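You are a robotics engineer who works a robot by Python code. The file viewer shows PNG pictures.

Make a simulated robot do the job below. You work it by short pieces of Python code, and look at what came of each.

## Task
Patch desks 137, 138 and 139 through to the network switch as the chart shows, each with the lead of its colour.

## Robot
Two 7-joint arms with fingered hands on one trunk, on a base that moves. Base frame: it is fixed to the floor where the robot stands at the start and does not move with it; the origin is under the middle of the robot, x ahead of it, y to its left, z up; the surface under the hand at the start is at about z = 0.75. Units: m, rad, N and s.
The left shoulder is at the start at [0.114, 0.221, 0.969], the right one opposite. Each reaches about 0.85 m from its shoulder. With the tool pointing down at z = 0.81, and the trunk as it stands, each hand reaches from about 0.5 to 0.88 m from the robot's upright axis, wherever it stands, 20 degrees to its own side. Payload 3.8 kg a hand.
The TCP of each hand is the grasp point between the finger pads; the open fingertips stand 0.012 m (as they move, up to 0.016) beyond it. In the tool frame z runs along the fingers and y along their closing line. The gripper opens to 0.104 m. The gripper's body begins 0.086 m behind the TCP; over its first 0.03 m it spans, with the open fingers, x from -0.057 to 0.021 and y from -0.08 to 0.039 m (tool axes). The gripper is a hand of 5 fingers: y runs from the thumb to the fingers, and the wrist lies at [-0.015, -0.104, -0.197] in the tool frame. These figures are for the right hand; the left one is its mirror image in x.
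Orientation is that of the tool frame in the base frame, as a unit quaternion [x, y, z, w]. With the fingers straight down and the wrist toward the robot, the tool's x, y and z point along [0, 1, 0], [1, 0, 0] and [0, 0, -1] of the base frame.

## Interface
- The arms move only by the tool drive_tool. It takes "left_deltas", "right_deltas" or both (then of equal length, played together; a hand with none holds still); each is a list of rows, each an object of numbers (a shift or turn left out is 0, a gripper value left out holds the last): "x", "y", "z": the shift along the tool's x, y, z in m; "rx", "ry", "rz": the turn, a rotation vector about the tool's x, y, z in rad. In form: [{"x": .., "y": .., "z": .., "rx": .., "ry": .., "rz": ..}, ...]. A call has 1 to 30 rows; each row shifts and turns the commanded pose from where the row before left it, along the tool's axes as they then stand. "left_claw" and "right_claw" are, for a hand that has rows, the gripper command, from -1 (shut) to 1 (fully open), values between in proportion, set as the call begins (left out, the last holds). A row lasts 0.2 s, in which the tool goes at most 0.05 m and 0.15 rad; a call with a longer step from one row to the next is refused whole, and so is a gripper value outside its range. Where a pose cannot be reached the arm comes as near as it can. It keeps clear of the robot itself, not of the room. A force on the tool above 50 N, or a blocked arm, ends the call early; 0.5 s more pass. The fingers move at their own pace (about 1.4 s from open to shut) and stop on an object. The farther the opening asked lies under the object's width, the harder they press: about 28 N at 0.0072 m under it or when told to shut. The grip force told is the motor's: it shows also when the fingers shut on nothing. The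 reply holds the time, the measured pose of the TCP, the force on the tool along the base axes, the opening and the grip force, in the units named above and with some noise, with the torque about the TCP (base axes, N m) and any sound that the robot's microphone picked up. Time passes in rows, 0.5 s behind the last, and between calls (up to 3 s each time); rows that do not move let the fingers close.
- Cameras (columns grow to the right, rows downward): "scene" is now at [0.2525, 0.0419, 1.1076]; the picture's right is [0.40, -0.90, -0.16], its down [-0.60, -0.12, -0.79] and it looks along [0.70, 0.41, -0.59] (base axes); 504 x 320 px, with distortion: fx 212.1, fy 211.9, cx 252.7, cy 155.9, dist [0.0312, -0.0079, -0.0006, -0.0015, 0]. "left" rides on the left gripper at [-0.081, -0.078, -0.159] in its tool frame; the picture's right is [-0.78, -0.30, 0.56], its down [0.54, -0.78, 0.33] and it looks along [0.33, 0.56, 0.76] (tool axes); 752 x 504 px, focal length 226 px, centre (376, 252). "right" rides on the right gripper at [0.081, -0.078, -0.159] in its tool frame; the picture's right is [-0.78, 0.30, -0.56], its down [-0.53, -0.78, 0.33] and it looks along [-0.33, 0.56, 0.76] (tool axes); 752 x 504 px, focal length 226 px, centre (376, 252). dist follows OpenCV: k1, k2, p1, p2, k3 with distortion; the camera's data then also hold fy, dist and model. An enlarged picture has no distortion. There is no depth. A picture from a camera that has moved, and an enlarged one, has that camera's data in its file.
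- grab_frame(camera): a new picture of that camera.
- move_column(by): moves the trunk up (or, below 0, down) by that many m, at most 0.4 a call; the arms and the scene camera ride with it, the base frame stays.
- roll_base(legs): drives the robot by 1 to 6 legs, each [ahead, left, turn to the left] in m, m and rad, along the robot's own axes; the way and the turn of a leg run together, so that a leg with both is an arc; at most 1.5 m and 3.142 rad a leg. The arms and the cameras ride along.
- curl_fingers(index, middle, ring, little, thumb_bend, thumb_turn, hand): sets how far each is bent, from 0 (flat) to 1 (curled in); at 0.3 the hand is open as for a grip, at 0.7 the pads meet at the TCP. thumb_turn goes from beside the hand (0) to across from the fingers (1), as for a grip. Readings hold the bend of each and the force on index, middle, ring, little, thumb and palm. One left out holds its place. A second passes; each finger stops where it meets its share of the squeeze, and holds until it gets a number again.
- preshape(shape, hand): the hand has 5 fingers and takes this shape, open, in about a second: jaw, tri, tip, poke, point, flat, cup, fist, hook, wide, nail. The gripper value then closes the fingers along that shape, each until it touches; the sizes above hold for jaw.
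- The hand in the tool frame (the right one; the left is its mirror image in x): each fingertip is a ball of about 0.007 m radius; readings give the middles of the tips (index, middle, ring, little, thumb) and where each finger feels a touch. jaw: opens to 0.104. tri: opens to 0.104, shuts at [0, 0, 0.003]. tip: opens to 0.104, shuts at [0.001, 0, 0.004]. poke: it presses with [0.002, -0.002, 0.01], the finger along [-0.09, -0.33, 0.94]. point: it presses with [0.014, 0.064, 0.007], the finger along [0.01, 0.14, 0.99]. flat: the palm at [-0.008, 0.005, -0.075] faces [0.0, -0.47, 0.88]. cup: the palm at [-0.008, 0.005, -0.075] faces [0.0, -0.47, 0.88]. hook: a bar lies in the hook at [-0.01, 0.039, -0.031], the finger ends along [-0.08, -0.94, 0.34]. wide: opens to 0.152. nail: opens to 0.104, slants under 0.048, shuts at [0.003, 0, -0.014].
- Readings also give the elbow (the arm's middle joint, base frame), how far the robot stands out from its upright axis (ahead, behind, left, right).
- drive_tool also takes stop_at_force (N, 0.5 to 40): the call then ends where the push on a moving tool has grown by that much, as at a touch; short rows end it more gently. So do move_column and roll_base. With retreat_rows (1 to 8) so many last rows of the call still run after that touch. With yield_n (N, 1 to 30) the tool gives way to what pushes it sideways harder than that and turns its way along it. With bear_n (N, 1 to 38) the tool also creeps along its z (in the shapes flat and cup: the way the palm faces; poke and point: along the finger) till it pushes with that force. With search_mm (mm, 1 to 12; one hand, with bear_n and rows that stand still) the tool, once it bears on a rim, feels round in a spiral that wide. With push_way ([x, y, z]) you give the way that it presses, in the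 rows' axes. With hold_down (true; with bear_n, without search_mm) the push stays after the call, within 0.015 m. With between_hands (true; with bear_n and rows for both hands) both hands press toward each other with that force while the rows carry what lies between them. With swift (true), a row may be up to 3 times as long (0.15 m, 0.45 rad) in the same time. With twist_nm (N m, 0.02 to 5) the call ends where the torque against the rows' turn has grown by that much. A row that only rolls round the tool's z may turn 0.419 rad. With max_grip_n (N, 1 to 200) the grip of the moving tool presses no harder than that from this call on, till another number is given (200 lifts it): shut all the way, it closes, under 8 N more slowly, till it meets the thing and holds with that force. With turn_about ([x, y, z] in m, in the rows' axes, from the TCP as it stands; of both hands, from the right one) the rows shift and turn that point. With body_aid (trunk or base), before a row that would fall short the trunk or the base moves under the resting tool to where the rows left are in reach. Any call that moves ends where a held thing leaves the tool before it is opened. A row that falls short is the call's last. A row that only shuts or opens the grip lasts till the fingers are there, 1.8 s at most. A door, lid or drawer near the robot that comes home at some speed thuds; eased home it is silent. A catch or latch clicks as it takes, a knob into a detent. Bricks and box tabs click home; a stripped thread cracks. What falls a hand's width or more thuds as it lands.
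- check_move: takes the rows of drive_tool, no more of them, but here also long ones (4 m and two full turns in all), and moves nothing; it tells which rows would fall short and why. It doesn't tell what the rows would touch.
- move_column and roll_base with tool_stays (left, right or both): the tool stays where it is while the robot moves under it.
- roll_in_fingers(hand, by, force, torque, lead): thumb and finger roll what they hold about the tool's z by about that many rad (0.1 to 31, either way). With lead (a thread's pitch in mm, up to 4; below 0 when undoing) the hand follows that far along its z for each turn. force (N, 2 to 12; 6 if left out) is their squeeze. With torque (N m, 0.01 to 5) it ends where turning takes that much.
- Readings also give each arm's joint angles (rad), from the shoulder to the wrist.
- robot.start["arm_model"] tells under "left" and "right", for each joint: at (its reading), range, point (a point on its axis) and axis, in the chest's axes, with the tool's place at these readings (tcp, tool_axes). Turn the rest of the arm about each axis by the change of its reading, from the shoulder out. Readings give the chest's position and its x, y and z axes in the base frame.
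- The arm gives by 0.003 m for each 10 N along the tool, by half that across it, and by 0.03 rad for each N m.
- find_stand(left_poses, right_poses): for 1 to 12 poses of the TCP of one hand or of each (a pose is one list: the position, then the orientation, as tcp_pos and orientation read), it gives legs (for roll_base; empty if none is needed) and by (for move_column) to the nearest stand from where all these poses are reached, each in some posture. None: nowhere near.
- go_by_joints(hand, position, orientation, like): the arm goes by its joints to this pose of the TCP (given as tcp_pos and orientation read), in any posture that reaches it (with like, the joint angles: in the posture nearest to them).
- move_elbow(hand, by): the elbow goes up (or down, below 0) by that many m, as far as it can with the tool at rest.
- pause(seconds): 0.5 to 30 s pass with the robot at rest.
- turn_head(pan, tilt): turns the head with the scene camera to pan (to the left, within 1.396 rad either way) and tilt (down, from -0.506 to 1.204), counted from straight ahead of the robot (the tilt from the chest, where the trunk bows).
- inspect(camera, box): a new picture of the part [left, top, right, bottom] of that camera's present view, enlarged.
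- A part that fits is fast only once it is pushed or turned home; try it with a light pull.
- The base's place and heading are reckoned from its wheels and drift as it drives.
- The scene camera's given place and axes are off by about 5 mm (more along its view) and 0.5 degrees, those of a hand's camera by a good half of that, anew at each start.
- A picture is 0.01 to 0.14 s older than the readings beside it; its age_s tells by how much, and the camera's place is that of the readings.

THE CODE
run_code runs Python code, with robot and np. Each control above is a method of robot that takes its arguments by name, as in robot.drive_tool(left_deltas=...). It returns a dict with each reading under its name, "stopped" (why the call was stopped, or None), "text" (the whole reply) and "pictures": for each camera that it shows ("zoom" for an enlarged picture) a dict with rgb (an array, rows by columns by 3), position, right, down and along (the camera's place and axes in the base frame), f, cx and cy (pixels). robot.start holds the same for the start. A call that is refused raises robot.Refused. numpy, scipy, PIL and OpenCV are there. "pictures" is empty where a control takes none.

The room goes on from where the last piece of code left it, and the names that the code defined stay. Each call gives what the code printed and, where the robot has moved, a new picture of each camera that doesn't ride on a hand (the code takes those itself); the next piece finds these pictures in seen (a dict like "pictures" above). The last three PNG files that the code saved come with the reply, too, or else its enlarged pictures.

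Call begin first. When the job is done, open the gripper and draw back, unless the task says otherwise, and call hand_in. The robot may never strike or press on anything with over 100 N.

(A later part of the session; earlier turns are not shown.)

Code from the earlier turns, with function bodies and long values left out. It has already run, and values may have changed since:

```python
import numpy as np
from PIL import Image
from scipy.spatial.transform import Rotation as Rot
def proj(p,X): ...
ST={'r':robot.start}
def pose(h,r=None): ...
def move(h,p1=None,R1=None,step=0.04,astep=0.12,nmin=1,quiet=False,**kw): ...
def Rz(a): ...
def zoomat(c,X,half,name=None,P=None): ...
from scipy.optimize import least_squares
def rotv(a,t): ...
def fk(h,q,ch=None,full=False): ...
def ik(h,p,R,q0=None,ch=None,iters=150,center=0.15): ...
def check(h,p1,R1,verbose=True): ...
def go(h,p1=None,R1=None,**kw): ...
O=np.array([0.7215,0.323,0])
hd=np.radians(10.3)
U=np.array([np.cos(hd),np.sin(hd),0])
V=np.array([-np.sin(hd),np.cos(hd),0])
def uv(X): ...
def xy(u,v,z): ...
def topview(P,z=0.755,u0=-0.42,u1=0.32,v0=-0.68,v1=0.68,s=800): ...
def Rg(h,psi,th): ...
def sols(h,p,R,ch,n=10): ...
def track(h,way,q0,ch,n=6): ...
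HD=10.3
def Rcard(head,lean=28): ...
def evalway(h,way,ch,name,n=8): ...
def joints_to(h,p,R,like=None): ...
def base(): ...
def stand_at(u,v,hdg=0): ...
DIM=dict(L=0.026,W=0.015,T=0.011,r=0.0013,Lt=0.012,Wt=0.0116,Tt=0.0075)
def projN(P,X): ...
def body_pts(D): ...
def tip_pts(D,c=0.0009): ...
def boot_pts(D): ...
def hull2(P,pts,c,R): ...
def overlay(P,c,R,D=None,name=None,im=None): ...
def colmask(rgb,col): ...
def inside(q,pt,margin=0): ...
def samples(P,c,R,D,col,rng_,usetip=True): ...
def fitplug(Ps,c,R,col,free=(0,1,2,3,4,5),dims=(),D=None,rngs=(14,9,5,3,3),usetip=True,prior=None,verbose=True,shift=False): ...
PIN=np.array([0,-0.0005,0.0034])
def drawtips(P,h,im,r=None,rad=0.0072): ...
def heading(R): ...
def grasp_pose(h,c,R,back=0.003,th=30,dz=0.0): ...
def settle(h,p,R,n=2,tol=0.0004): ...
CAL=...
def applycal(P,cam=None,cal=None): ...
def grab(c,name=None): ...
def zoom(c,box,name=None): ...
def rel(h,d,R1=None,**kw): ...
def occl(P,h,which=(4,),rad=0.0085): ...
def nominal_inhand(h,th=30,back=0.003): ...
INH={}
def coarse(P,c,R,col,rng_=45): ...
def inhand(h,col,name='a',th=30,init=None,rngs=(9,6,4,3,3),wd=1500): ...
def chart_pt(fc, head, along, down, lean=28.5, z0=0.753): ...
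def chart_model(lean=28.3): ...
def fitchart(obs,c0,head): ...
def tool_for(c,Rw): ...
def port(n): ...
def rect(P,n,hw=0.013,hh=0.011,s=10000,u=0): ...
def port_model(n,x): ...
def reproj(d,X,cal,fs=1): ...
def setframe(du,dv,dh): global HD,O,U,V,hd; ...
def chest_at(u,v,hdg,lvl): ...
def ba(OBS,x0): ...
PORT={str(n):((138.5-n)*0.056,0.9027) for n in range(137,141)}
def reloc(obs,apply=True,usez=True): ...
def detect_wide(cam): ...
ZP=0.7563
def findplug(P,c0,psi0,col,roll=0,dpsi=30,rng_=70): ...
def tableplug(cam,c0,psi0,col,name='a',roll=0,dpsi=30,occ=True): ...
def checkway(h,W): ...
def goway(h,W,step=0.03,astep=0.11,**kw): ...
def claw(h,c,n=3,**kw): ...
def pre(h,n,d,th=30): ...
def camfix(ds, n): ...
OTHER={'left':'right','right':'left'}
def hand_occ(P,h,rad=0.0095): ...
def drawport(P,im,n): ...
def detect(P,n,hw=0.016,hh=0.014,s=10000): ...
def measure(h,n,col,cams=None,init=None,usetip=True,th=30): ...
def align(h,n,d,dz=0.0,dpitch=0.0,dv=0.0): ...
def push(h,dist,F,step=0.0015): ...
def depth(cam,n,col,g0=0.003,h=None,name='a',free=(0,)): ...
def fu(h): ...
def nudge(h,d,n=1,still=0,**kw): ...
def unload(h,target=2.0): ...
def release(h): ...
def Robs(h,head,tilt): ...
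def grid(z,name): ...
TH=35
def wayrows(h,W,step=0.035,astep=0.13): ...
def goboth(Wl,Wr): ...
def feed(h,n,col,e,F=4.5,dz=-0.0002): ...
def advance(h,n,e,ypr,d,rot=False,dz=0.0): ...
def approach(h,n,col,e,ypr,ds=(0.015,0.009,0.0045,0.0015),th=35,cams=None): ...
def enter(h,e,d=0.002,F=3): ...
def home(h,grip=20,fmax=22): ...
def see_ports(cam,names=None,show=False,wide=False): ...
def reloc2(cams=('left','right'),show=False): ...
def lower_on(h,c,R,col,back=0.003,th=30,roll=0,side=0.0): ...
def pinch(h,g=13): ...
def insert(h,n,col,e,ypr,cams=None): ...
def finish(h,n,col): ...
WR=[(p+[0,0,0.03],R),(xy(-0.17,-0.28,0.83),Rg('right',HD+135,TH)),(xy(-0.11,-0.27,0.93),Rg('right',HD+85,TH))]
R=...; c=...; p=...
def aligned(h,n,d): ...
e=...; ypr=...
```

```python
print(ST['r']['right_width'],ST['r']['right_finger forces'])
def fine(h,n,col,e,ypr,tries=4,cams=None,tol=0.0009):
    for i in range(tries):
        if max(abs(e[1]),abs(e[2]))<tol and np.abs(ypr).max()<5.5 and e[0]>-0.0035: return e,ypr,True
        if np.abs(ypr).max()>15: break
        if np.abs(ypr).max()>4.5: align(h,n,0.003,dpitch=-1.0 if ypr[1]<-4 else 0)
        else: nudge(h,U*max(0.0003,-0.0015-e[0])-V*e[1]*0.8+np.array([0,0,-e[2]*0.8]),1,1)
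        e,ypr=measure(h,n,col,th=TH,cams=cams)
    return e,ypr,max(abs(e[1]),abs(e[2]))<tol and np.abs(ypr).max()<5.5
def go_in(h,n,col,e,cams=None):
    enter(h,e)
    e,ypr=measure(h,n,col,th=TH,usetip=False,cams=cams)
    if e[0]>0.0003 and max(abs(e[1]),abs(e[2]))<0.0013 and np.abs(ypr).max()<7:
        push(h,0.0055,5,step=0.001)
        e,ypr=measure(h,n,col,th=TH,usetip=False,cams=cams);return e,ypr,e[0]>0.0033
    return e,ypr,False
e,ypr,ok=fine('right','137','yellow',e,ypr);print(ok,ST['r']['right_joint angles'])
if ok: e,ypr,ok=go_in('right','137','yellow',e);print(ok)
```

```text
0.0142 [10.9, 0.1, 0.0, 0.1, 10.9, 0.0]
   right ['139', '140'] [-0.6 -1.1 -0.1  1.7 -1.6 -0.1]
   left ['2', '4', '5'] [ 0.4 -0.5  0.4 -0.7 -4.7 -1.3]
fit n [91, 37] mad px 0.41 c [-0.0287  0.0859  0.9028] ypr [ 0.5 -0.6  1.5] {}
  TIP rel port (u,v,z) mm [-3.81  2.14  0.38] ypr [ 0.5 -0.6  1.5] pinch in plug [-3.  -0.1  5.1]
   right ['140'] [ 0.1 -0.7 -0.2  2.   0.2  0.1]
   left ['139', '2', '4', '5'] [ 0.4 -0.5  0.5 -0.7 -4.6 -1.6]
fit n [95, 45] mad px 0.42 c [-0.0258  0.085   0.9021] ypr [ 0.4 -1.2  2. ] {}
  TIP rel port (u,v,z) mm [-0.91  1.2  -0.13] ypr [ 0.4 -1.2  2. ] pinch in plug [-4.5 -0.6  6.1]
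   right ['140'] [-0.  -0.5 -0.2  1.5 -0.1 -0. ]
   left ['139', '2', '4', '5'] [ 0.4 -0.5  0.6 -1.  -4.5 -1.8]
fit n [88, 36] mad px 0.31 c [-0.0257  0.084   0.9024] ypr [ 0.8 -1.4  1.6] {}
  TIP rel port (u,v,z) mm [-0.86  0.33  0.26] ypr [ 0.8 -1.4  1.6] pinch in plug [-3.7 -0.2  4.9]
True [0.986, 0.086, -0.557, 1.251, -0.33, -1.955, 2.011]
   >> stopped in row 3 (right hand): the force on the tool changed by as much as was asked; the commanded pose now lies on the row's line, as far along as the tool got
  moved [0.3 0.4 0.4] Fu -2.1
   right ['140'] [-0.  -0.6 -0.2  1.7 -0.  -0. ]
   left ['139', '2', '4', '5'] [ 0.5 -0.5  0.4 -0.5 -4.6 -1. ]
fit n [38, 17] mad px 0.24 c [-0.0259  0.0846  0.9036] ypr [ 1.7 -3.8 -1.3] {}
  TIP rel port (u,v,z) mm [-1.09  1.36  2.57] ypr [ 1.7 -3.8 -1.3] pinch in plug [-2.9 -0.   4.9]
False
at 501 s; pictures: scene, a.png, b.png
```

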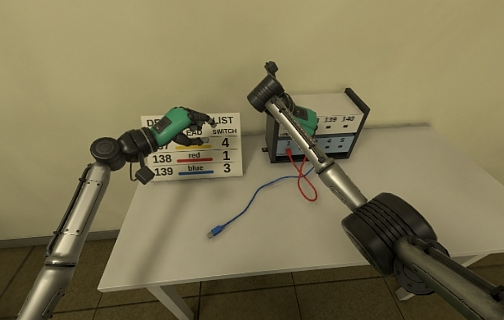

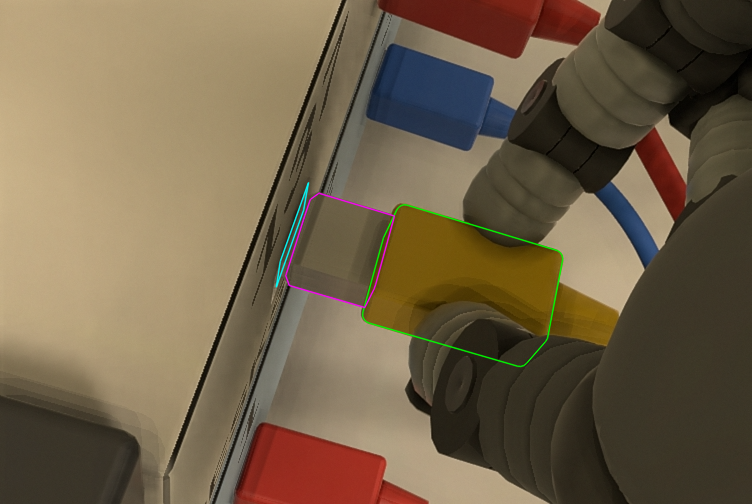

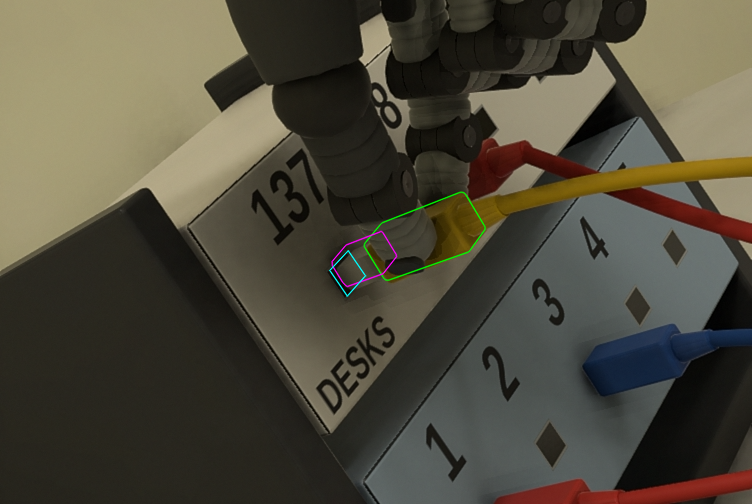

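```python
def closeup(cam,X,name,half=70,k=5):
    z=zoomat(cam,X,42 if cam!='scene' else 27);u,v=proj(z,X).astype(int);H,W=z['rgb'].shape[:2]
    u=int(np.clip(u,half*1.4,W-half*1.4));v=int(np.clip(v,half,H-half))
    im=z['rgb'][v-half:v+half,u-int(half*1.4):u+int(half*1.4)].astype(float);im=np.clip((im/ max(np.percentile(im,99),1))**0.8*255,0,255).astype('u1')
    Image.fromarray(im).resize((im.shape[1]*k,im.shape[0]*k),Image.BICUBIC).save(name+'.png');return z
e,ypr=measure('right','137','yellow',th=TH)
closeup('left',port('137')-U*0.005,'c',50,6);
```

```text
right ['140'] [-0.1 -0.4 -0.1  1.2 -0.2 -0.1]
   left ['139', '2', '4', '5'] [ 0.5 -0.5  0.5 -0.5 -4.6 -1. ]
fit n [114, 37] mad px 0.41 c [-0.0257  0.0846  0.9029] ypr [-0.5  0.2  1.9] {}
  TIP rel port (u,v,z) mm [-0.78  0.4   0.08] ypr [-0.5  0.2  1.9] pinch in plug [-3.5  0.1  5.5]
at 501 s; pictures: a.png, b.png, c.png
```

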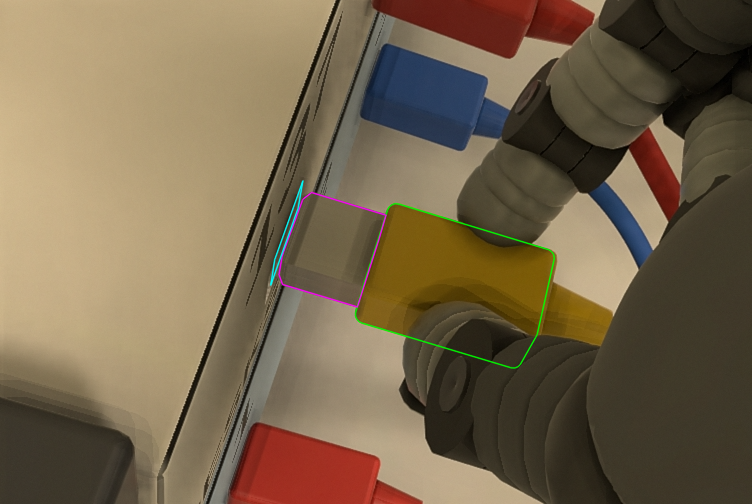

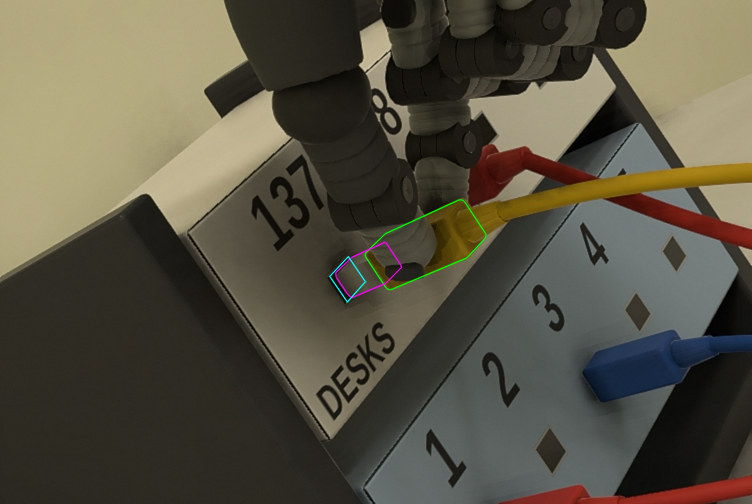

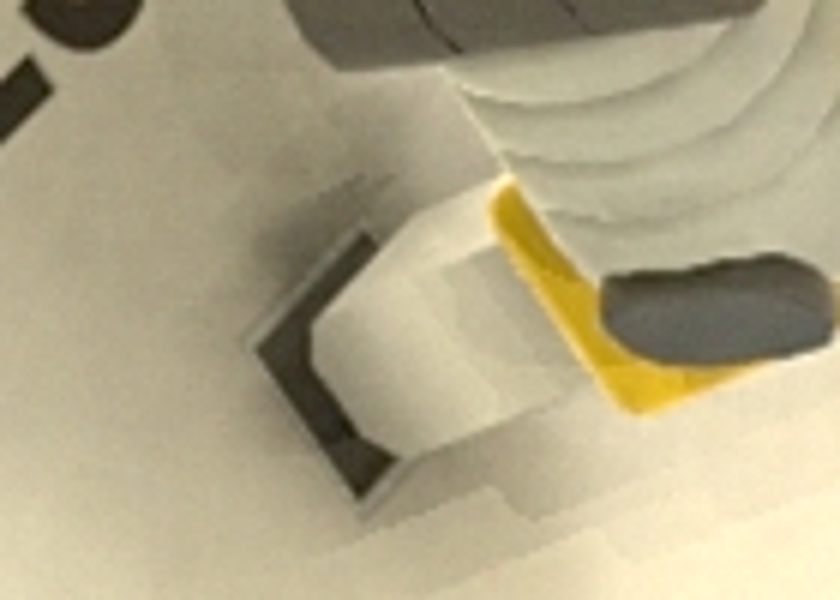

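```python
enter('right',e,d=0.003,F=4.5)
e,ypr=measure('right','137','yellow',th=TH,usetip=False)
closeup('left',port('137')-U*0.005,'c',50,6);print(ST['r']['right_finger forces'],ST['r']['right_moment'])
```

```text
>> stopped in row 3 (right hand): the force on the tool changed by as much as was asked; the commanded pose now lies on the row's line, as far along as the tool got
  moved [ 1.5 -1.  -0.4] Fu -1.4
   right ['140'] [-0.1  0.   0.  -0.1 -0.4 -0.1]
   left ['139', '2', '4', '5'] [ 0.5 -0.5  0.5 -0.8 -4.6 -1.2]
fit n [48, 20] mad px 0.23 c [-0.0254  0.0826  0.9022] ypr [-2.7  4.4  0.5] {}
  TIP rel port (u,v,z) mm [-0.57 -2.52 -2.42] ypr [-2.7  4.4  0.5] pinch in plug [-3.   1.5  5. ]
[9.8, 0.0, 0.0, 0.0, 9.9, 0.0] [-0.01, -0.01, 0.01]
at 502 s; pictures: scene, a.png, b.png, c.png
```

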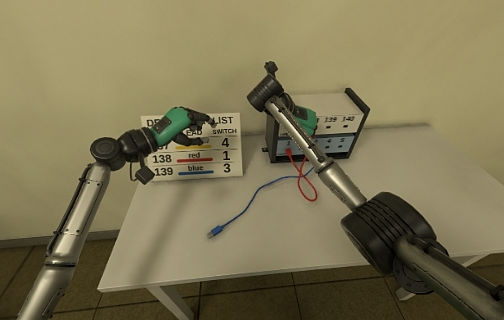

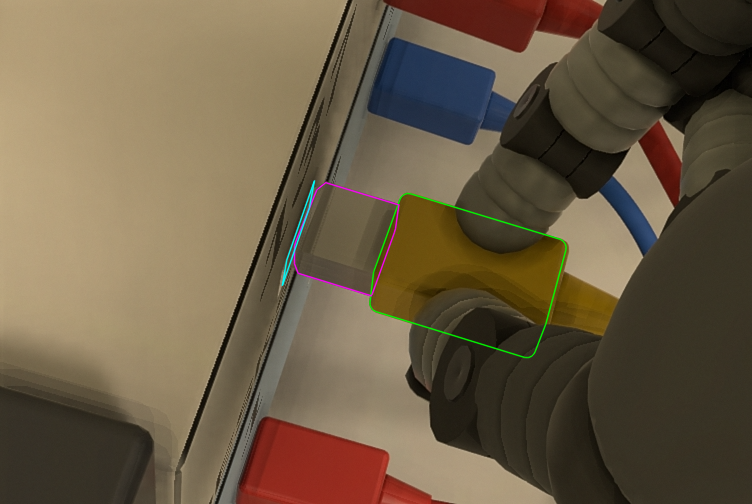

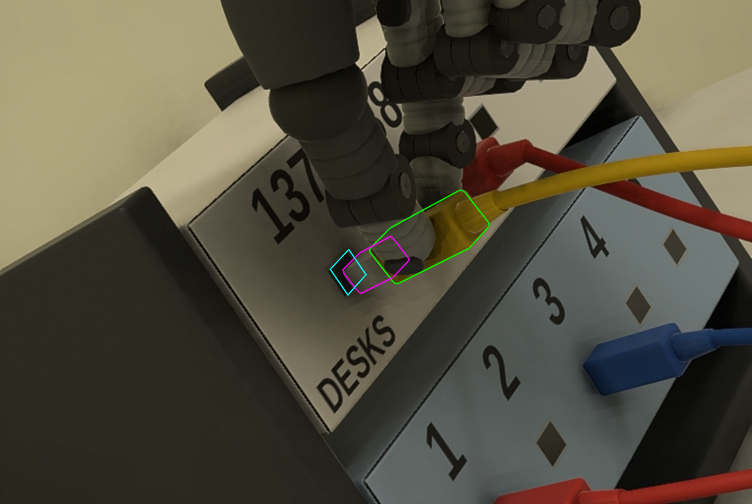

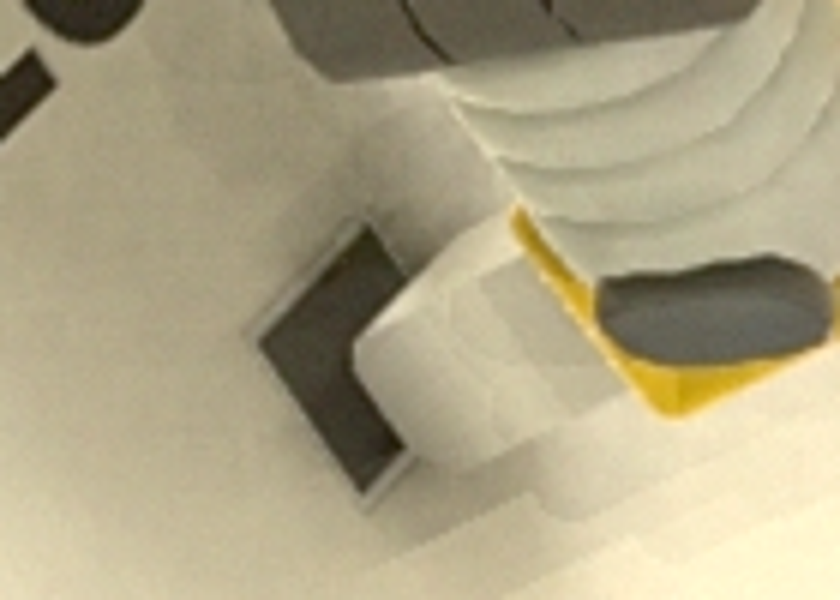

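```python
LASTFIX={'right':np.array([-0.6,-2.3,2.6,-2.0,-1.2,-0.2])*1e-3,'left':np.zeros(6),'scene':np.zeros(6)}
def camfix(ds,n,cam=None):
    cam=cam or (ds[0]['P']['cam'] if ds else None)
    if cam is None: return None
    c=CAL[cam];b=np.r_[c['t'],c['w']];y0=LASTFIX[cam]
    def f(y):
        o=[reproj(d,port(d['n']),b+y)/(0.15+(1.5 if d['graz']>0.25 else 8)*np.linalg.norm(port(d['n'])-port(n))) for d in ds]
        return np.r_[np.concatenate(o) if o else [],(y-y0)[:3]/(0.001 if cam!='scene' else 0.004),(y-y0)[3:]/(0.003 if cam!='scene' else 0.008)]
    s=least_squares(f,y0,x_scale=0.001,loss='soft_l1',f_scale=1.5);y=b+s.x
    if len(ds)>=3 and n in [d['n'] for d in ds]: LASTFIX[cam]=s.x
    return dict(t=y[:3],w=y[3:]),np.round(s.x*1000,1)
def measure(h,n,col,cams=None,init=None,usetip=True,th=30):
    cams=cams or (h,OTHER[h]);p,R=pose(h)
    c0,R0_=init or INH.get(h) or nominal_inhand(h,th);c=p+R@c0;Rp=R@R0_
    Ps=[]
    for cam in cams:
        ds=see_ports(cam);ds=[d for d in ds if abs(d['size'][0]-0.013)<0.0009 and abs(d['size'][1]-0.009)<(0.0007 if d['graz']>0.3 else 0.0018)]
        z=zoomat(cam,c+Rp[:,0]*0.012,42 if cam!='scene' else 27);fx=camfix(ds,n,cam)
        applycal(z,cam,fx[0])
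        print('  ',cam,[d['n'] for d in ds],fx[1])
        Ps.append(hand_occ(z,h))
    c=coarse(Ps[0],c,Rp,col,30)
    c,Rp,_=fitplug(Ps[:1],c,Rp,col,rngs=(8,),free=(0,1,5),verbose=False)
    c,Rp,_=fitplug(Ps,c,Rp,col,rngs=(12,8,5,3,3),usetip=usetip)
    INH[h]=(R.T@(c-p),R.T@Rp)
    tip=c+Rp[:,0]*(DIM['L']/2+DIM['Lt']);e=uv(tip)-uv(port(n))
    ypr=Rot.from_matrix(Rz(HD).T@Rp).as_euler('ZYX',degrees=True)
    ft=np.array(ST['r'][h+'_fingertips']);mid=(ft[0]+ft[4])/2
    print('  TIP rel port (u,v,z) mm',(e*1000).round(2),'ypr',ypr.round(1),'pinch in plug',(INH[h][1].T@(mid-INH[h][0])*1000).round(1),'tilt',round(np.degrees(np.arccos(-R[2,2])),1))
    for P,nm in zip(Ps,'abc'): Image.fromarray(drawport(P,overlay(P,c,Rp),n)).save(nm+'.png')
    return e,ypr
nudge('right',-U*0.012+V*0.002+np.array([0,0,0.001]),3)
e,ypr=measure('right','137','yellow',th=TH)
print(ST['r']['right_joint angles'],ST['r']['right_width'],ST['r']['right_finger forces'])
```

```text
right ['139'] [-0.6 -2.7  2.5 -1.  -1.3 -0.1]
   left ['137', '2', '4', '5'] [ 1.9 -1.2  0.3  0.3 -6.7  1.7]
fit n [94, 31] mad px 0.26 c [-0.0366  0.0823  0.9037] ypr [-5.8  0.8  1.3] {}
  TIP rel port (u,v,z) mm [-11.82  -4.19   0.59] ypr [-5.8  0.8  1.3] pinch in plug [-3.4  3.3  5.5] tilt 23.3
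[0.958, 0.094, -0.557, 1.311, -0.339, -1.986, 2.004] 0.0124 [10.2, 0.0, 0.0, 0.0, 10.1, 0.0]
at 503 s; pictures: scene, a.png, b.png
```

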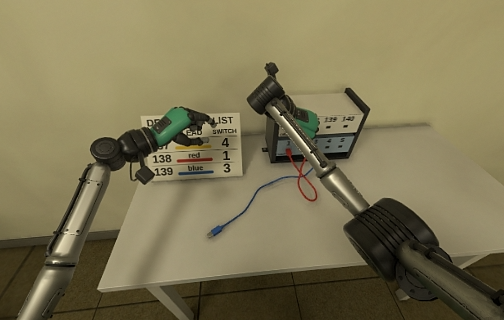

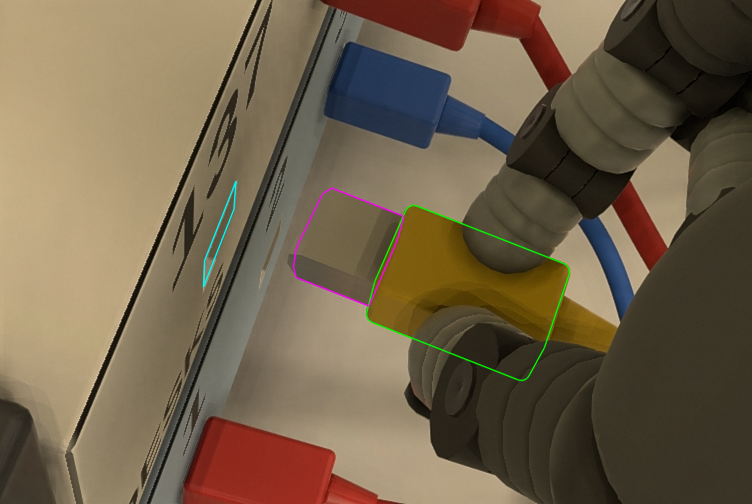

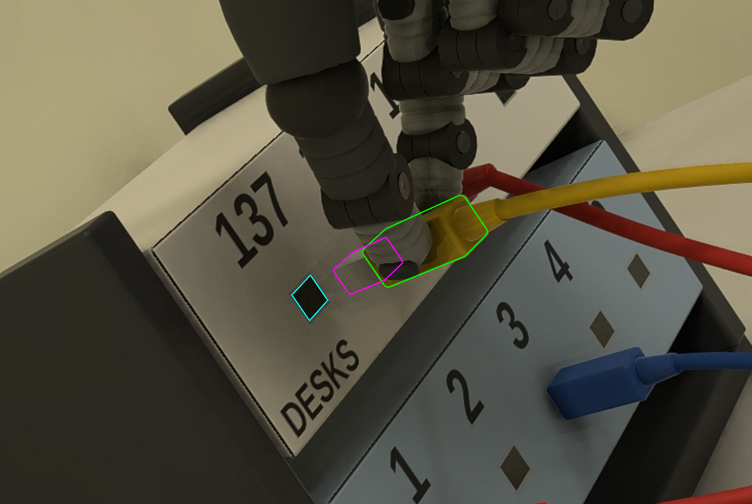

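```python
p,R=pose('right')
W=[(xy(-0.13,0.11,0.91),Rg('right',HD+30,30)),(xy(-0.24,0.19,0.84),Rg('right',HD+70,30)),(xy(-0.255,0.21,0.778),Rg('right',HD+80,26))]
if checkway('right',W):
    goway('right',W,step=0.03)
    print(ST['r']['right_width'],ST['r']['right_finger forces'])
    r=rel('right',[0,0,-0.02],step=0.002,stop_at_force=2.0,quiet=True)
    claw('right',-0.55,3);claw('right',-0.38,2)
    p,R=pose('right');move('right',p+[0,0,0.04],R,step=0.012,quiet=True)
    go('right',xy(-0.26,0.175,0.82),Rg('right',HD+80,TH),quiet=True)
    z=zoomat('right',xy(-0.255,0.215,ZP),60,'a');grab('left','b')
```

```text
10 every row is in reach
right t 506.8 at [-0.2557  0.2101  0.7757] err mm [-0.7 -0.  -2.3] deg 0.4 F [-0.6, -0.4, -0.4] g 13.5 q [0.197, 0.712, -0.709, 2.204, 0.127, -1.08, 1.335]
0.0116 [10.5, 0.1, 0.1, 0.0, 10.5, 0.0]
   >> right joints allow a turn about the tool's z of: [1.396, -0.873]
   >> stopped in row 10 (right hand): the force on the tool changed by as much as was asked; the commanded pose now lies on the row's line, as far along as the tool got
right t 509.2 p [0.4265 0.4803 0.7641] F [-0.7, 0.2, 1.7] M [-0.02, -0.01, 0.0] w 0.0116 g 13.3 stop: stopped in row 10 (right hand): the force on the tool changed by as much as was asked; the commanded pose now lies on the row's line, as far along as the tool got
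   err mm [ 0.3 -0.1  8.4] deg 0.13
at 514 s; pictures: scene, a.png, b.png
```

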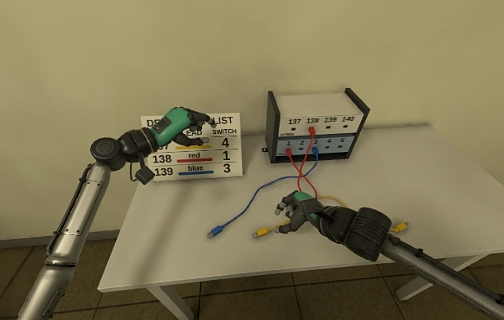

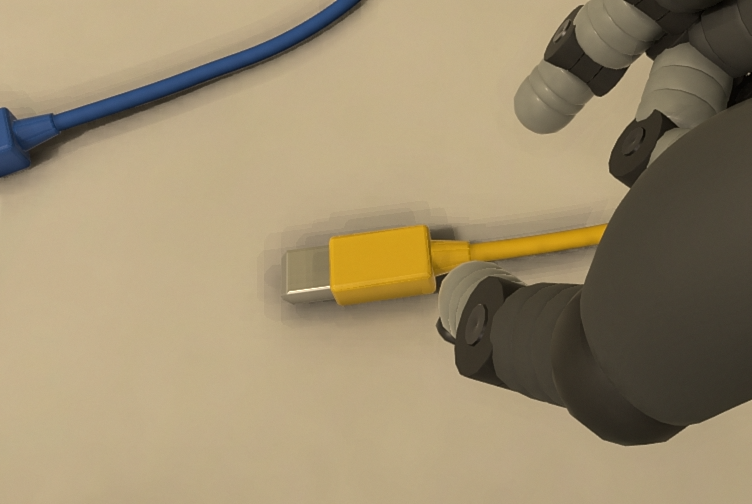

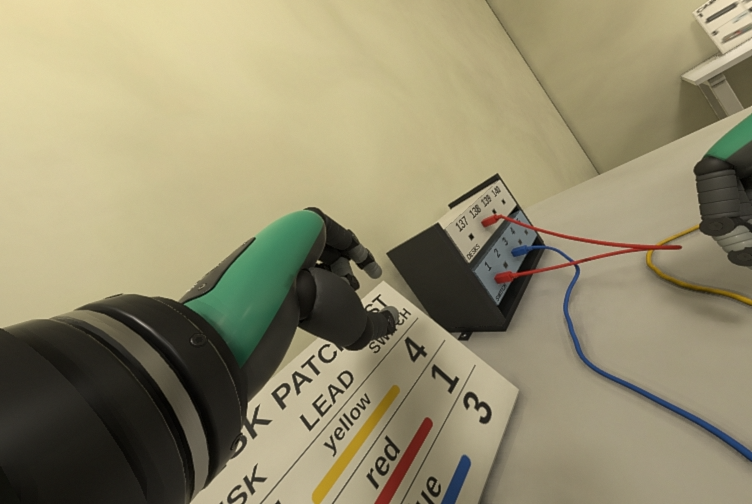

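```python
ds=see_ports('left',show=True)
for d in ds:
    c=CAL['left'];print(d['n'],reproj(d,port(d['n']),np.r_[c['t'],c['w']]).round(2))
ims=[rect(d['P'],d['n']) for d in ds];Image.fromarray(np.hstack(ims)).save('b.png')
c,R,z=tableplug('right',xy(-0.26,0.222,ZP),HD+100,'yellow',dpsi=14)
S=grab('scene');Image.fromarray(topview(S,z=0.756)).save('c.png')
```

```text
left 137 [ 0.  -0.5 -1.6] [13.21  8.97] 0.93
left 139 [-0.  -3.6 -2.1] [13.41  8.93] 0.9
left 140 [-0.  -5.7 -2.4] [13.61  9.07] 0.91
left 2 [-0.  -1.6 -2.4] [13.27  9.06] 0.96
left 4 [ 0.  -4.5 -3.2] [13.3   9.11] 0.95
left 5 [ 0.  -6.3 -3.7] [13.39  9.11] 0.95
137 [-1.1  -1.09]
139 [-2.44 -0.37]
140 [-3.19  0.03]
2 [-1.84 -1.08]
4 [-3.03 -0.59]
5 [-3.68 -0.25]
fit n [113] mad px 0.24 c [-0.2582  0.213   0.7563] ypr [106.2   0.    0. ] {}
at 514 s; pictures: b.png, a.png, c.png
```

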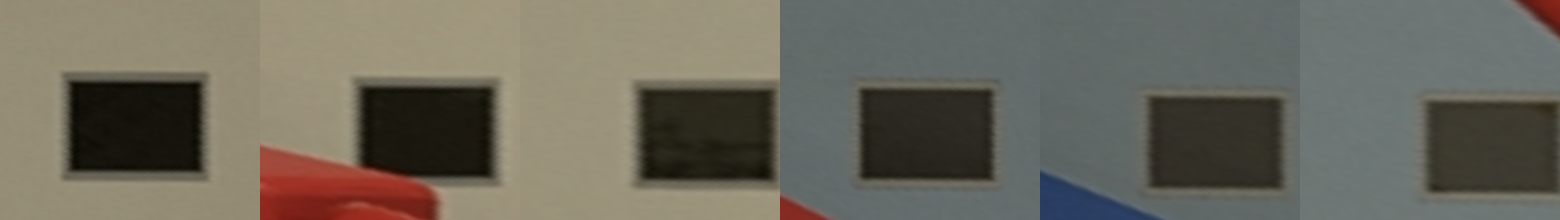

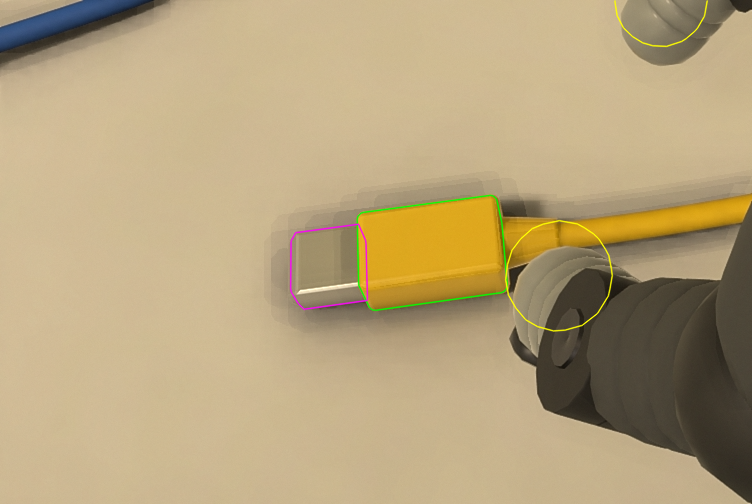

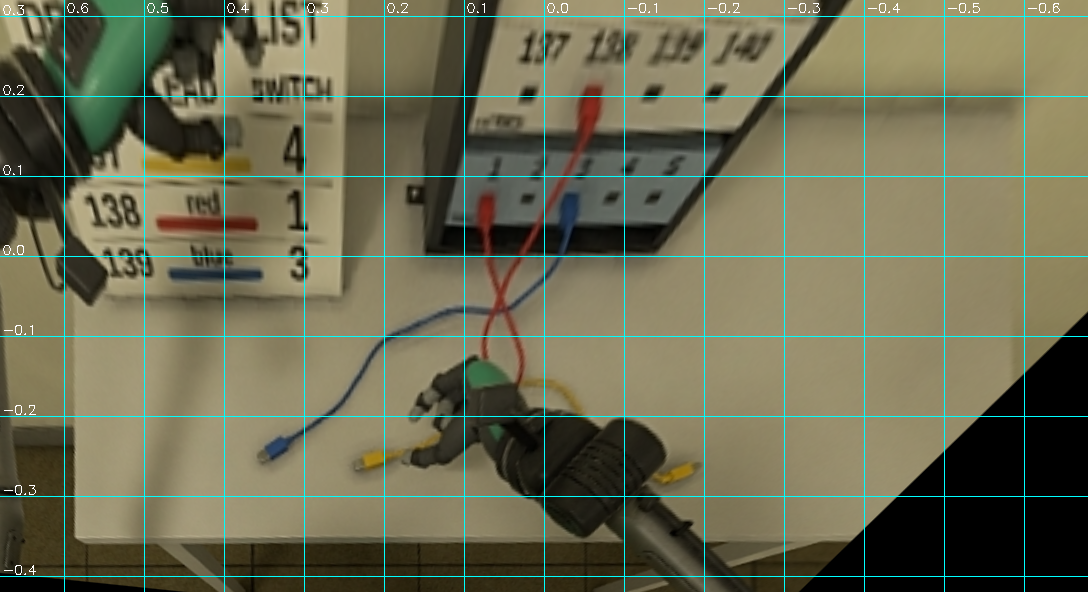

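```python
obs=[see_ports('left',wide=True),see_ports('right',wide=True)]
def reloc(obs,apply=True,usez=True):
    obs=[o for o in obs if o]
    def f(y):
        a=hd+y[2];Vv=np.array([-np.sin(a),np.cos(a),0]);o=O+y[0]*U+y[1]*V;out=[]
        for k,ob in enumerate(obs):
            for d in ob:
                c=CAL[d['P']['cam']];out.append(reproj(d,o+Vv*PORT[d['n']][0]+[0,0,PORT[d['n']][1]]+y[4+3*k:7+3*k],np.r_[c['t'],c['w']])/0.2)
        return np.r_[np.concatenate(out),y[3]*1000,y[4:]/0.0015]
    s=least_squares(f,np.zeros(4+3*len(obs)),x_scale=0.001,loss='soft_l1',f_scale=2);y=s.x
    print('reloc du,dv mm',(y[:2]*1000).round(2),'dh deg',round(np.degrees(y[2]),2),'per view',(y[4:]*1000).round(1),'rms',(np.sqrt(np.mean(s.fun**2))*0.2).round(2),'n',[len(o) for o in obs])
    if apply: setframe(*y[:3])
    return y
reloc(obs)
def camfix(ds,n,cam=None,lock=False):
    cam=cam or (ds[0]['P']['cam'] if ds else None)
    if cam is None: return None
    c=CAL[cam];b=np.r_[c['t'],c['w']];y0=LASTFIX[cam];has=n in [d['n'] for d in ds]
    if (lock and not has) or not ds: y=b+y0;return dict(t=y[:3],w=y[3:]),np.round(y0*1000,1)
    st,sw=(0.002,0.006) if len(ds)>=4 else (0.001,0.003)
    if cam=='scene': st,sw=0.004,0.008
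    def f(y):
        o=[reproj(d,port(d['n']),b+y)/(0.15+(1.5 if d['graz']>0.25 else 8)*np.linalg.norm(port(d['n'])-port(n))) for d in ds]
        return np.r_[np.concatenate(o),(y-y0)[:3]/st,(y-y0)[3:]/sw]
    s=least_squares(f,y0,x_scale=0.001,loss='soft_l1',f_scale=1.5);y=b+s.x
    if len(ds)>=3 and has: LASTFIX[cam]=s.x
    return dict(t=y[:3],w=y[3:]),np.round(s.x*1000,1)
import inspect as _insp
def measure(h,n,col,cams=None,init=None,usetip=True,th=30):
    cams=cams or (h,OTHER[h]);p,R=pose(h)
    c0,R0_=init or INH.get(h) or nominal_inhand(h,th);c=p+R@c0;Rp=R@R0_
    Ps=[]
    for cam in cams:
        ds=see_ports(cam);ds=[d for d in ds if abs(d['size'][0]-0.013)<0.0009 and abs(d['size'][1]-0.009)<(0.0007 if d['graz']>0.3 else 0.0018) and (d['score']>0.86 or d['graz']<0.3)]
        z=zoomat(cam,c+Rp[:,0]*0.012,42 if cam!='scene' else 27);fx=camfix(ds,n,cam,lock=(cam!=h and n in LOCK.get(cam,())))
        if n in [d['n'] for d in ds] and len(ds)>=3: LOCK[cam]=(n,)
        applycal(z,cam,fx[0])
        print('  ',cam,[d['n'] for d in ds],fx[1])
        Ps.append(hand_occ(z,h))
    c=coarse(Ps[0],c,Rp,col,30)
    c,Rp,_=fitplug(Ps[:1],c,Rp,col,rngs=(8,),free=(0,1,5),verbose=False)
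    c,Rp,_=fitplug(Ps,c,Rp,col,rngs=(12,8,5,3,3),usetip=usetip)
    INH[h]=(R.T@(c-p),R.T@Rp)
    tip=c+Rp[:,0]*(DIM['L']/2+DIM['Lt']);e=uv(tip)-uv(port(n))
    ypr=Rot.from_matrix(Rz(HD).T@Rp).as_euler('ZYX',degrees=True)
    ft=np.array(ST['r'][h+'_fingertips']);mid=(ft[0]+ft[4])/2
    print('  TIP rel port (u,v,z) mm',(e*1000).round(2),'ypr',ypr.round(1),'pinch in plug',(INH[h][1].T@(mid-INH[h][0])*1000).round(1),'tilt',round(np.degrees(np.arccos(-R[2,2])),1))
    for P,nm in zip(Ps,'abc'): Image.fromarray(drawport(P,overlay(P,c,Rp),n)).save(nm+'.png')
    return e,ypr
LOCK={};LASTFIX['left']=np.zeros(6);LASTFIX['right']=np.zeros(6)
print(camfix(see_ports('left'),'137','left')[1]);LOCK['left']=('137',)
cY,RY=lower_on('right',c,R,'yellow',back=0.004,th=TH,side=-0.001)
p,R=pose('right')
WR=[(p+[0,0,0.02],R),(xy(-0.275,0.25,0.80),Rg('right',HD+95,TH)),(xy(-0.25,0.2,0.92),Rg('right',HD+60,TH)),(xy(-0.13,0.10,0.92),Rg('right',HD+15,TH)),pre('right','137',0.028,TH)]
checkway('right',WR+[pre('right','137',-0.014,TH-8)])
```

```text
reloc du,dv mm [-1.89  1.16] dh deg -0.63 per view [-0.3  0.  -1.2  0.3 -0.   0.5] rms 0.12 n [6, 6]
[-0.4 -0.7 -0.2  0.9 -1.1  0.6]
fit n [107] mad px 0.25 c [-0.2595  0.2084  0.7563] ypr [107.   0.   0.] {}
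   >> right joints allow a turn about the tool's z of: [2.618, -0.175]
   >> stopped in row 11 (right hand): the force on the tool changed by as much as was asked; the commanded pose now lies on the row's line, as far along as the tool got
right t 519.5 p [0.4273 0.4761 0.7624] F [0.4, -0.6, 2.3] M [-0.07, 0.06, 0.03] w 0.0297 g 0.0 stop: stopped in row 11 (right hand): the force on the tool changed by as much as was asked; the commanded pose now lies on the row's line, as far along as the tool got
   err mm [ 0.7356 -1.3337  4.3149] deg 0.39
pinch [-0.2569  0.2034  0.7596] offset in plug frame [-5.5 -1.   3.3] [0.0, 0.1, 0.0, 0.0, 2.2, 0.0]
14 every row is in reach
at 519 s; pictures: scene, a.png, b.png
```

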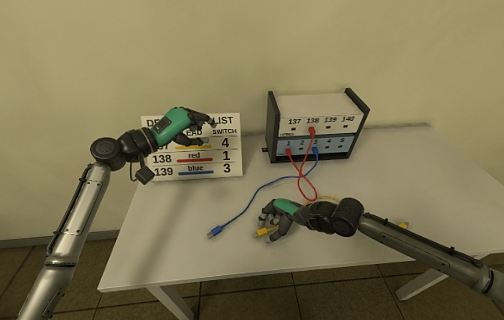

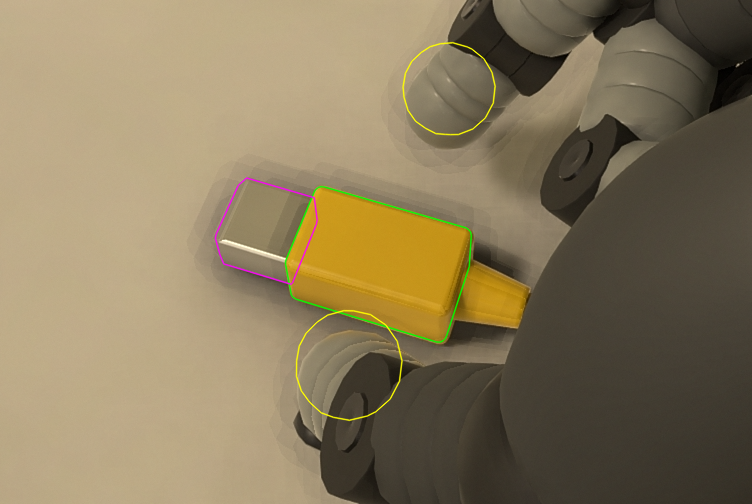

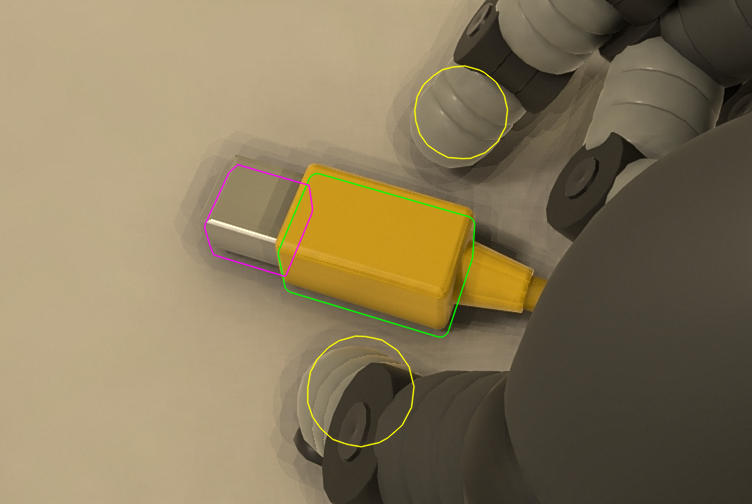

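```python
p,R=pose('right');ax=RY[:,0];pin=p+R@PIN
R2=Rot.from_rotvec(ax*np.radians(3)).as_matrix()@R
move('right',pin+[0,0,0.002]+ax*0.001-R2@PIN,R2,quiet=True,nmin=2)
r=rel('right',[0,0,-0.006],step=0.0007,stop_at_force=2.5,quiet=True)
p,R=pose('right');print(uv(p+R@PIN),r['right_finger forces'])
ok=pinch('right',13);print(ok)
if ok:
    p,R=pose('right');WR[0]=(p+[0,0,0.02],R)
    goway('right',WR,step=0.04,astep=0.14)
    print(ST['r']['right_width'],ST['r']['right_finger forces'])
    e,ypr=measure('right','137','yellow',th=TH)
```

```text
>> right joints allow a turn about the tool's z of: [2.618, -0.175]
   >> stopped in row 6 (right hand): the force on the tool changed by as much as was asked; the commanded pose now lies on the row's line, as far along as the tool got
right t 522.1 p [0.4267 0.4785 0.7632] F [-1.0, 0.3, 2.7] M [0.05, -0.04, 0.03] w 0.0304 g 0.1 stop: stopped in row 6 (right hand): the force on the tool changed by as much as was asked; the commanded pose now lies on the row's line, as far along as the tool got
   err mm [0.2 1.2 5.3] deg 0.28
[-0.2572  0.2059  0.7604] [1.8, 0.1, 0.0, 0.1, 0.1, 0.0]
grip 12.6 0.0155 [10.0, 0.0, 0.0, 0.0, 10.2, 0.1] [0.0009, 0.0131, 0.0033] [0.0004, -0.0122, 0.0018]
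True
right t 529.0 at [-0.0555  0.0822  0.907 ] err mm [ 2.6 -0.8 -1.8] deg 0.67 F [0.7, -0.8, -0.3] g 12.6 q [0.763, 0.173, -0.548, 1.597, -0.407, -1.871, 2.058]
0.0154 [9.9, 0.0, 0.0, 0.0, 10.1, 0.0]
   right ['137', '139', '140', '5'] [ 0.3 -0.7  0.7 -3.2  3.7  6.4]
   left ['137', '2', '4', '5'] [-0.5 -0.5 -0.3  0.4 -1.3  0.4]
fit n [110, 42] mad px 0.32 c [-0.0505  0.0812  0.9016] ypr [ 2.9 -1.6  0.8] {}
  TIP rel port (u,v,z) mm [-25.64  -1.55  -0.37] ypr [ 2.9 -1.6  0.8] pinch in plug [-2.9 -0.3  3.4] tilt 34.4
at 529 s; pictures: scene, a.png, b.png
```

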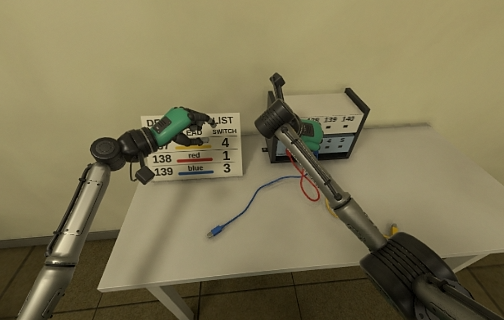

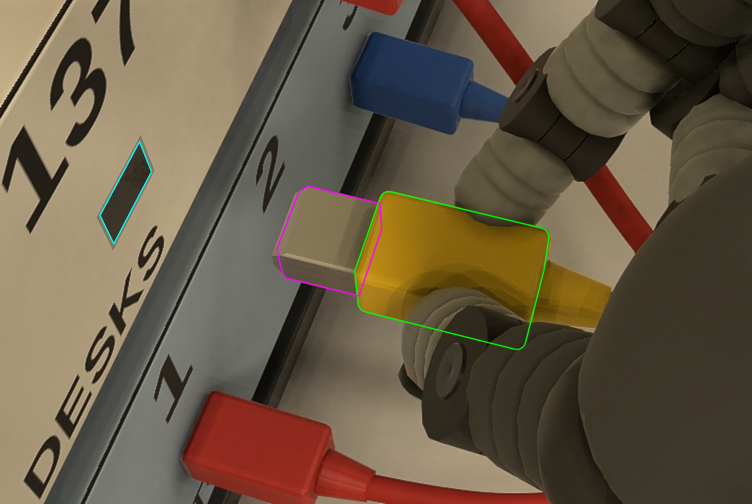

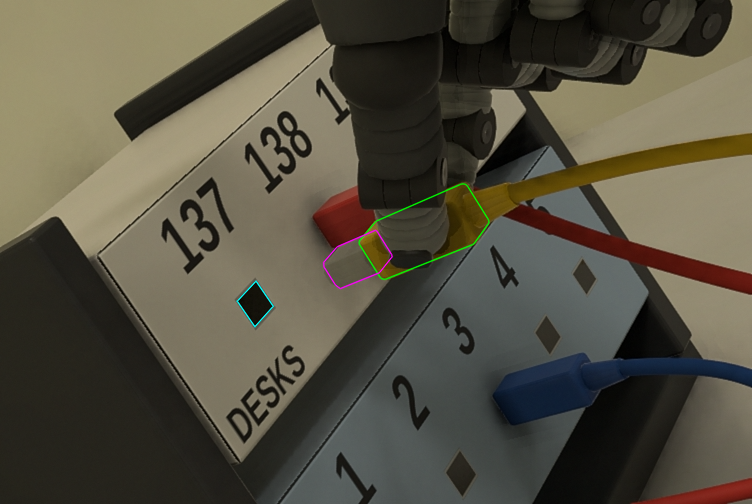

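```python
def fine(h,n,col,e,ypr,tries=3,cams=None,tol=0.0008):
    for i in range(tries):
        if max(abs(e[1]),abs(e[2]))<tol and np.abs(ypr).max()<5.5 and e[0]>-0.004: return e,ypr,True
        if np.abs(ypr).max()>15: break
        if np.abs(ypr).max()>5: align(h,n,0.004,dpitch=-1.0 if ypr[1]<-4 else 0)
        else: nudge(h,U*max(0.0002,(-0.0018-e[0])*0.6)-V*e[1]*0.8+np.array([0,0,-e[2]*0.8]),1,1)
        e,ypr=measure(h,n,col,th=TH,cams=cams)
    return e,ypr,max(abs(e[1]),abs(e[2]))<tol and np.abs(ypr).max()<5.5
def go_in(h,n,col,e,cams=None):
    enter(h,e,d=0.002,F=3.5)
    e,ypr=measure(h,n,col,th=TH,usetip=False,cams=cams)
    if e[0]>0.0003 and max(abs(e[1]),abs(e[2]))<0.0015 and np.abs(ypr).max()<7:
        push(h,0.0055,5,step=0.001)
        e,ypr=measure(h,n,col,th=TH,usetip=False,cams=cams);return e,ypr,e[0]>0.003
    return e,ypr,False
def insert(h,n,col,e,ypr,cams=None):
    e,ypr=approach(h,n,col,e,ypr,ds=(0.014,0.007,0.003),cams=cams)
    e,ypr,ok=fine(h,n,col,e,ypr,cams=cams)
    if not ok: print('not entering');return e,ypr,False
    return go_in(h,n,col,e,cams)
e,ypr,ok=insert('right','137','yellow',e,ypr);print(ok,ST['r']['right_joint angles'],ST['r']['right_width'])
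closeup('left',port('137')-U*0.005,'c',50,6);
```

```text
right ['137', '139', '140'] [ 0.3 -0.9  1.1 -3.7  3.9  6.9]
   left ['137', '2', '4', '5'] [-0.6 -0.6 -0.4  0.4 -1.3  0.4]
fit n [110, 29] mad px 0.4 c [-0.0388  0.0834  0.9026] ypr [-1.6 -0.9  3. ] {}
  TIP rel port (u,v,z) mm [-13.91  -1.26   0.25] ypr [-1.6 -0.9  3. ] pinch in plug [-3.  -0.4  4.4] tilt 33.1
   right ['137', '139', '140', '5'] [-0.7 -0.9  1.1 -5.   2.8  7.8]
   left ['2', '4', '5'] [-0.6 -0.6 -0.4  0.4 -1.3  0.4]
fit n [100, 31] mad px 0.23 c [-0.0314  0.0849  0.9025] ypr [-1.7 -0.8  1.9] {}
  TIP rel port (u,v,z) mm [-6.55  0.13  0.17] ypr [-1.7 -0.8  1.9] pinch in plug [-4.2 -0.2  3.1] tilt 33.2
   right ['137', '139', '140'] [-0.7 -0.8  1.1 -5.2  3.   7.9]
   left ['2', '4', '5'] [-0.6 -0.6 -0.4  0.4 -1.3  0.4]
fit n [109, 34] mad px 0.27 c [-0.0285  0.0844  0.903 ] ypr [ 0.4 -0.6  0.6] {}
  TIP rel port (u,v,z) mm [-3.58  0.56  0.53] ypr [ 0.4 -0.6  0.6] pinch in plug [-3.1  1.   4.8] tilt 33.2
  moved [ 4.  -0.6 -0.2] Fu -0.5
   right ['139', '140'] [-0.4 -0.9  1.1 -5.   3.6  8.1]
   left ['2', '4', '5'] [-0.6 -0.6 -0.4  0.4 -1.3  0.4]
fit n [62, 21] mad px 0.19 c [-0.0232  0.0838  0.9024] ypr [ 1.9 -0.1 -0.3] {}
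  TIP rel port (u,v,z) mm [ 1.66  0.64 -0.26] ypr [ 1.9 -0.1 -0.3] pinch in plug [-5.1  1.5  5. ] tilt 33.0
   >> right joints allow a turn about the tool's z of: [1.396, -2.443]
  t 534.3 moved (u,v,z) mm [ 5.  -1.5  0.3] F(u,v,z) [-4.6 -0.3  0. ] g 13.2 w 0.0138 [0.0014, 0.0131, 0.0041] [-0.0007, -0.0113, 0.0019]
   right ['139', '140'] [-0.2 -1.1  1.  -4.3  4.1  8.2]
   left ['2', '4', '5'] [-0.6 -0.6 -0.4  0.4 -1.3  0.4]
fit n [63, 20] mad px 0.21 c [-0.0188  0.0846  0.9029] ypr [ 1.9  0.3 -0.3] {}
  TIP rel port (u,v,z) mm [6.09 1.46 0.06] ypr [ 1.9  0.3 -0.3] pinch in plug [-4.7 -0.8  4.8] tilt 33.0
True [0.887, 0.11, -0.562, 1.377, -0.407, -1.843, 2.089] 0.0138
at 534 s; pictures: scene, a.png, b.png, c.png
```

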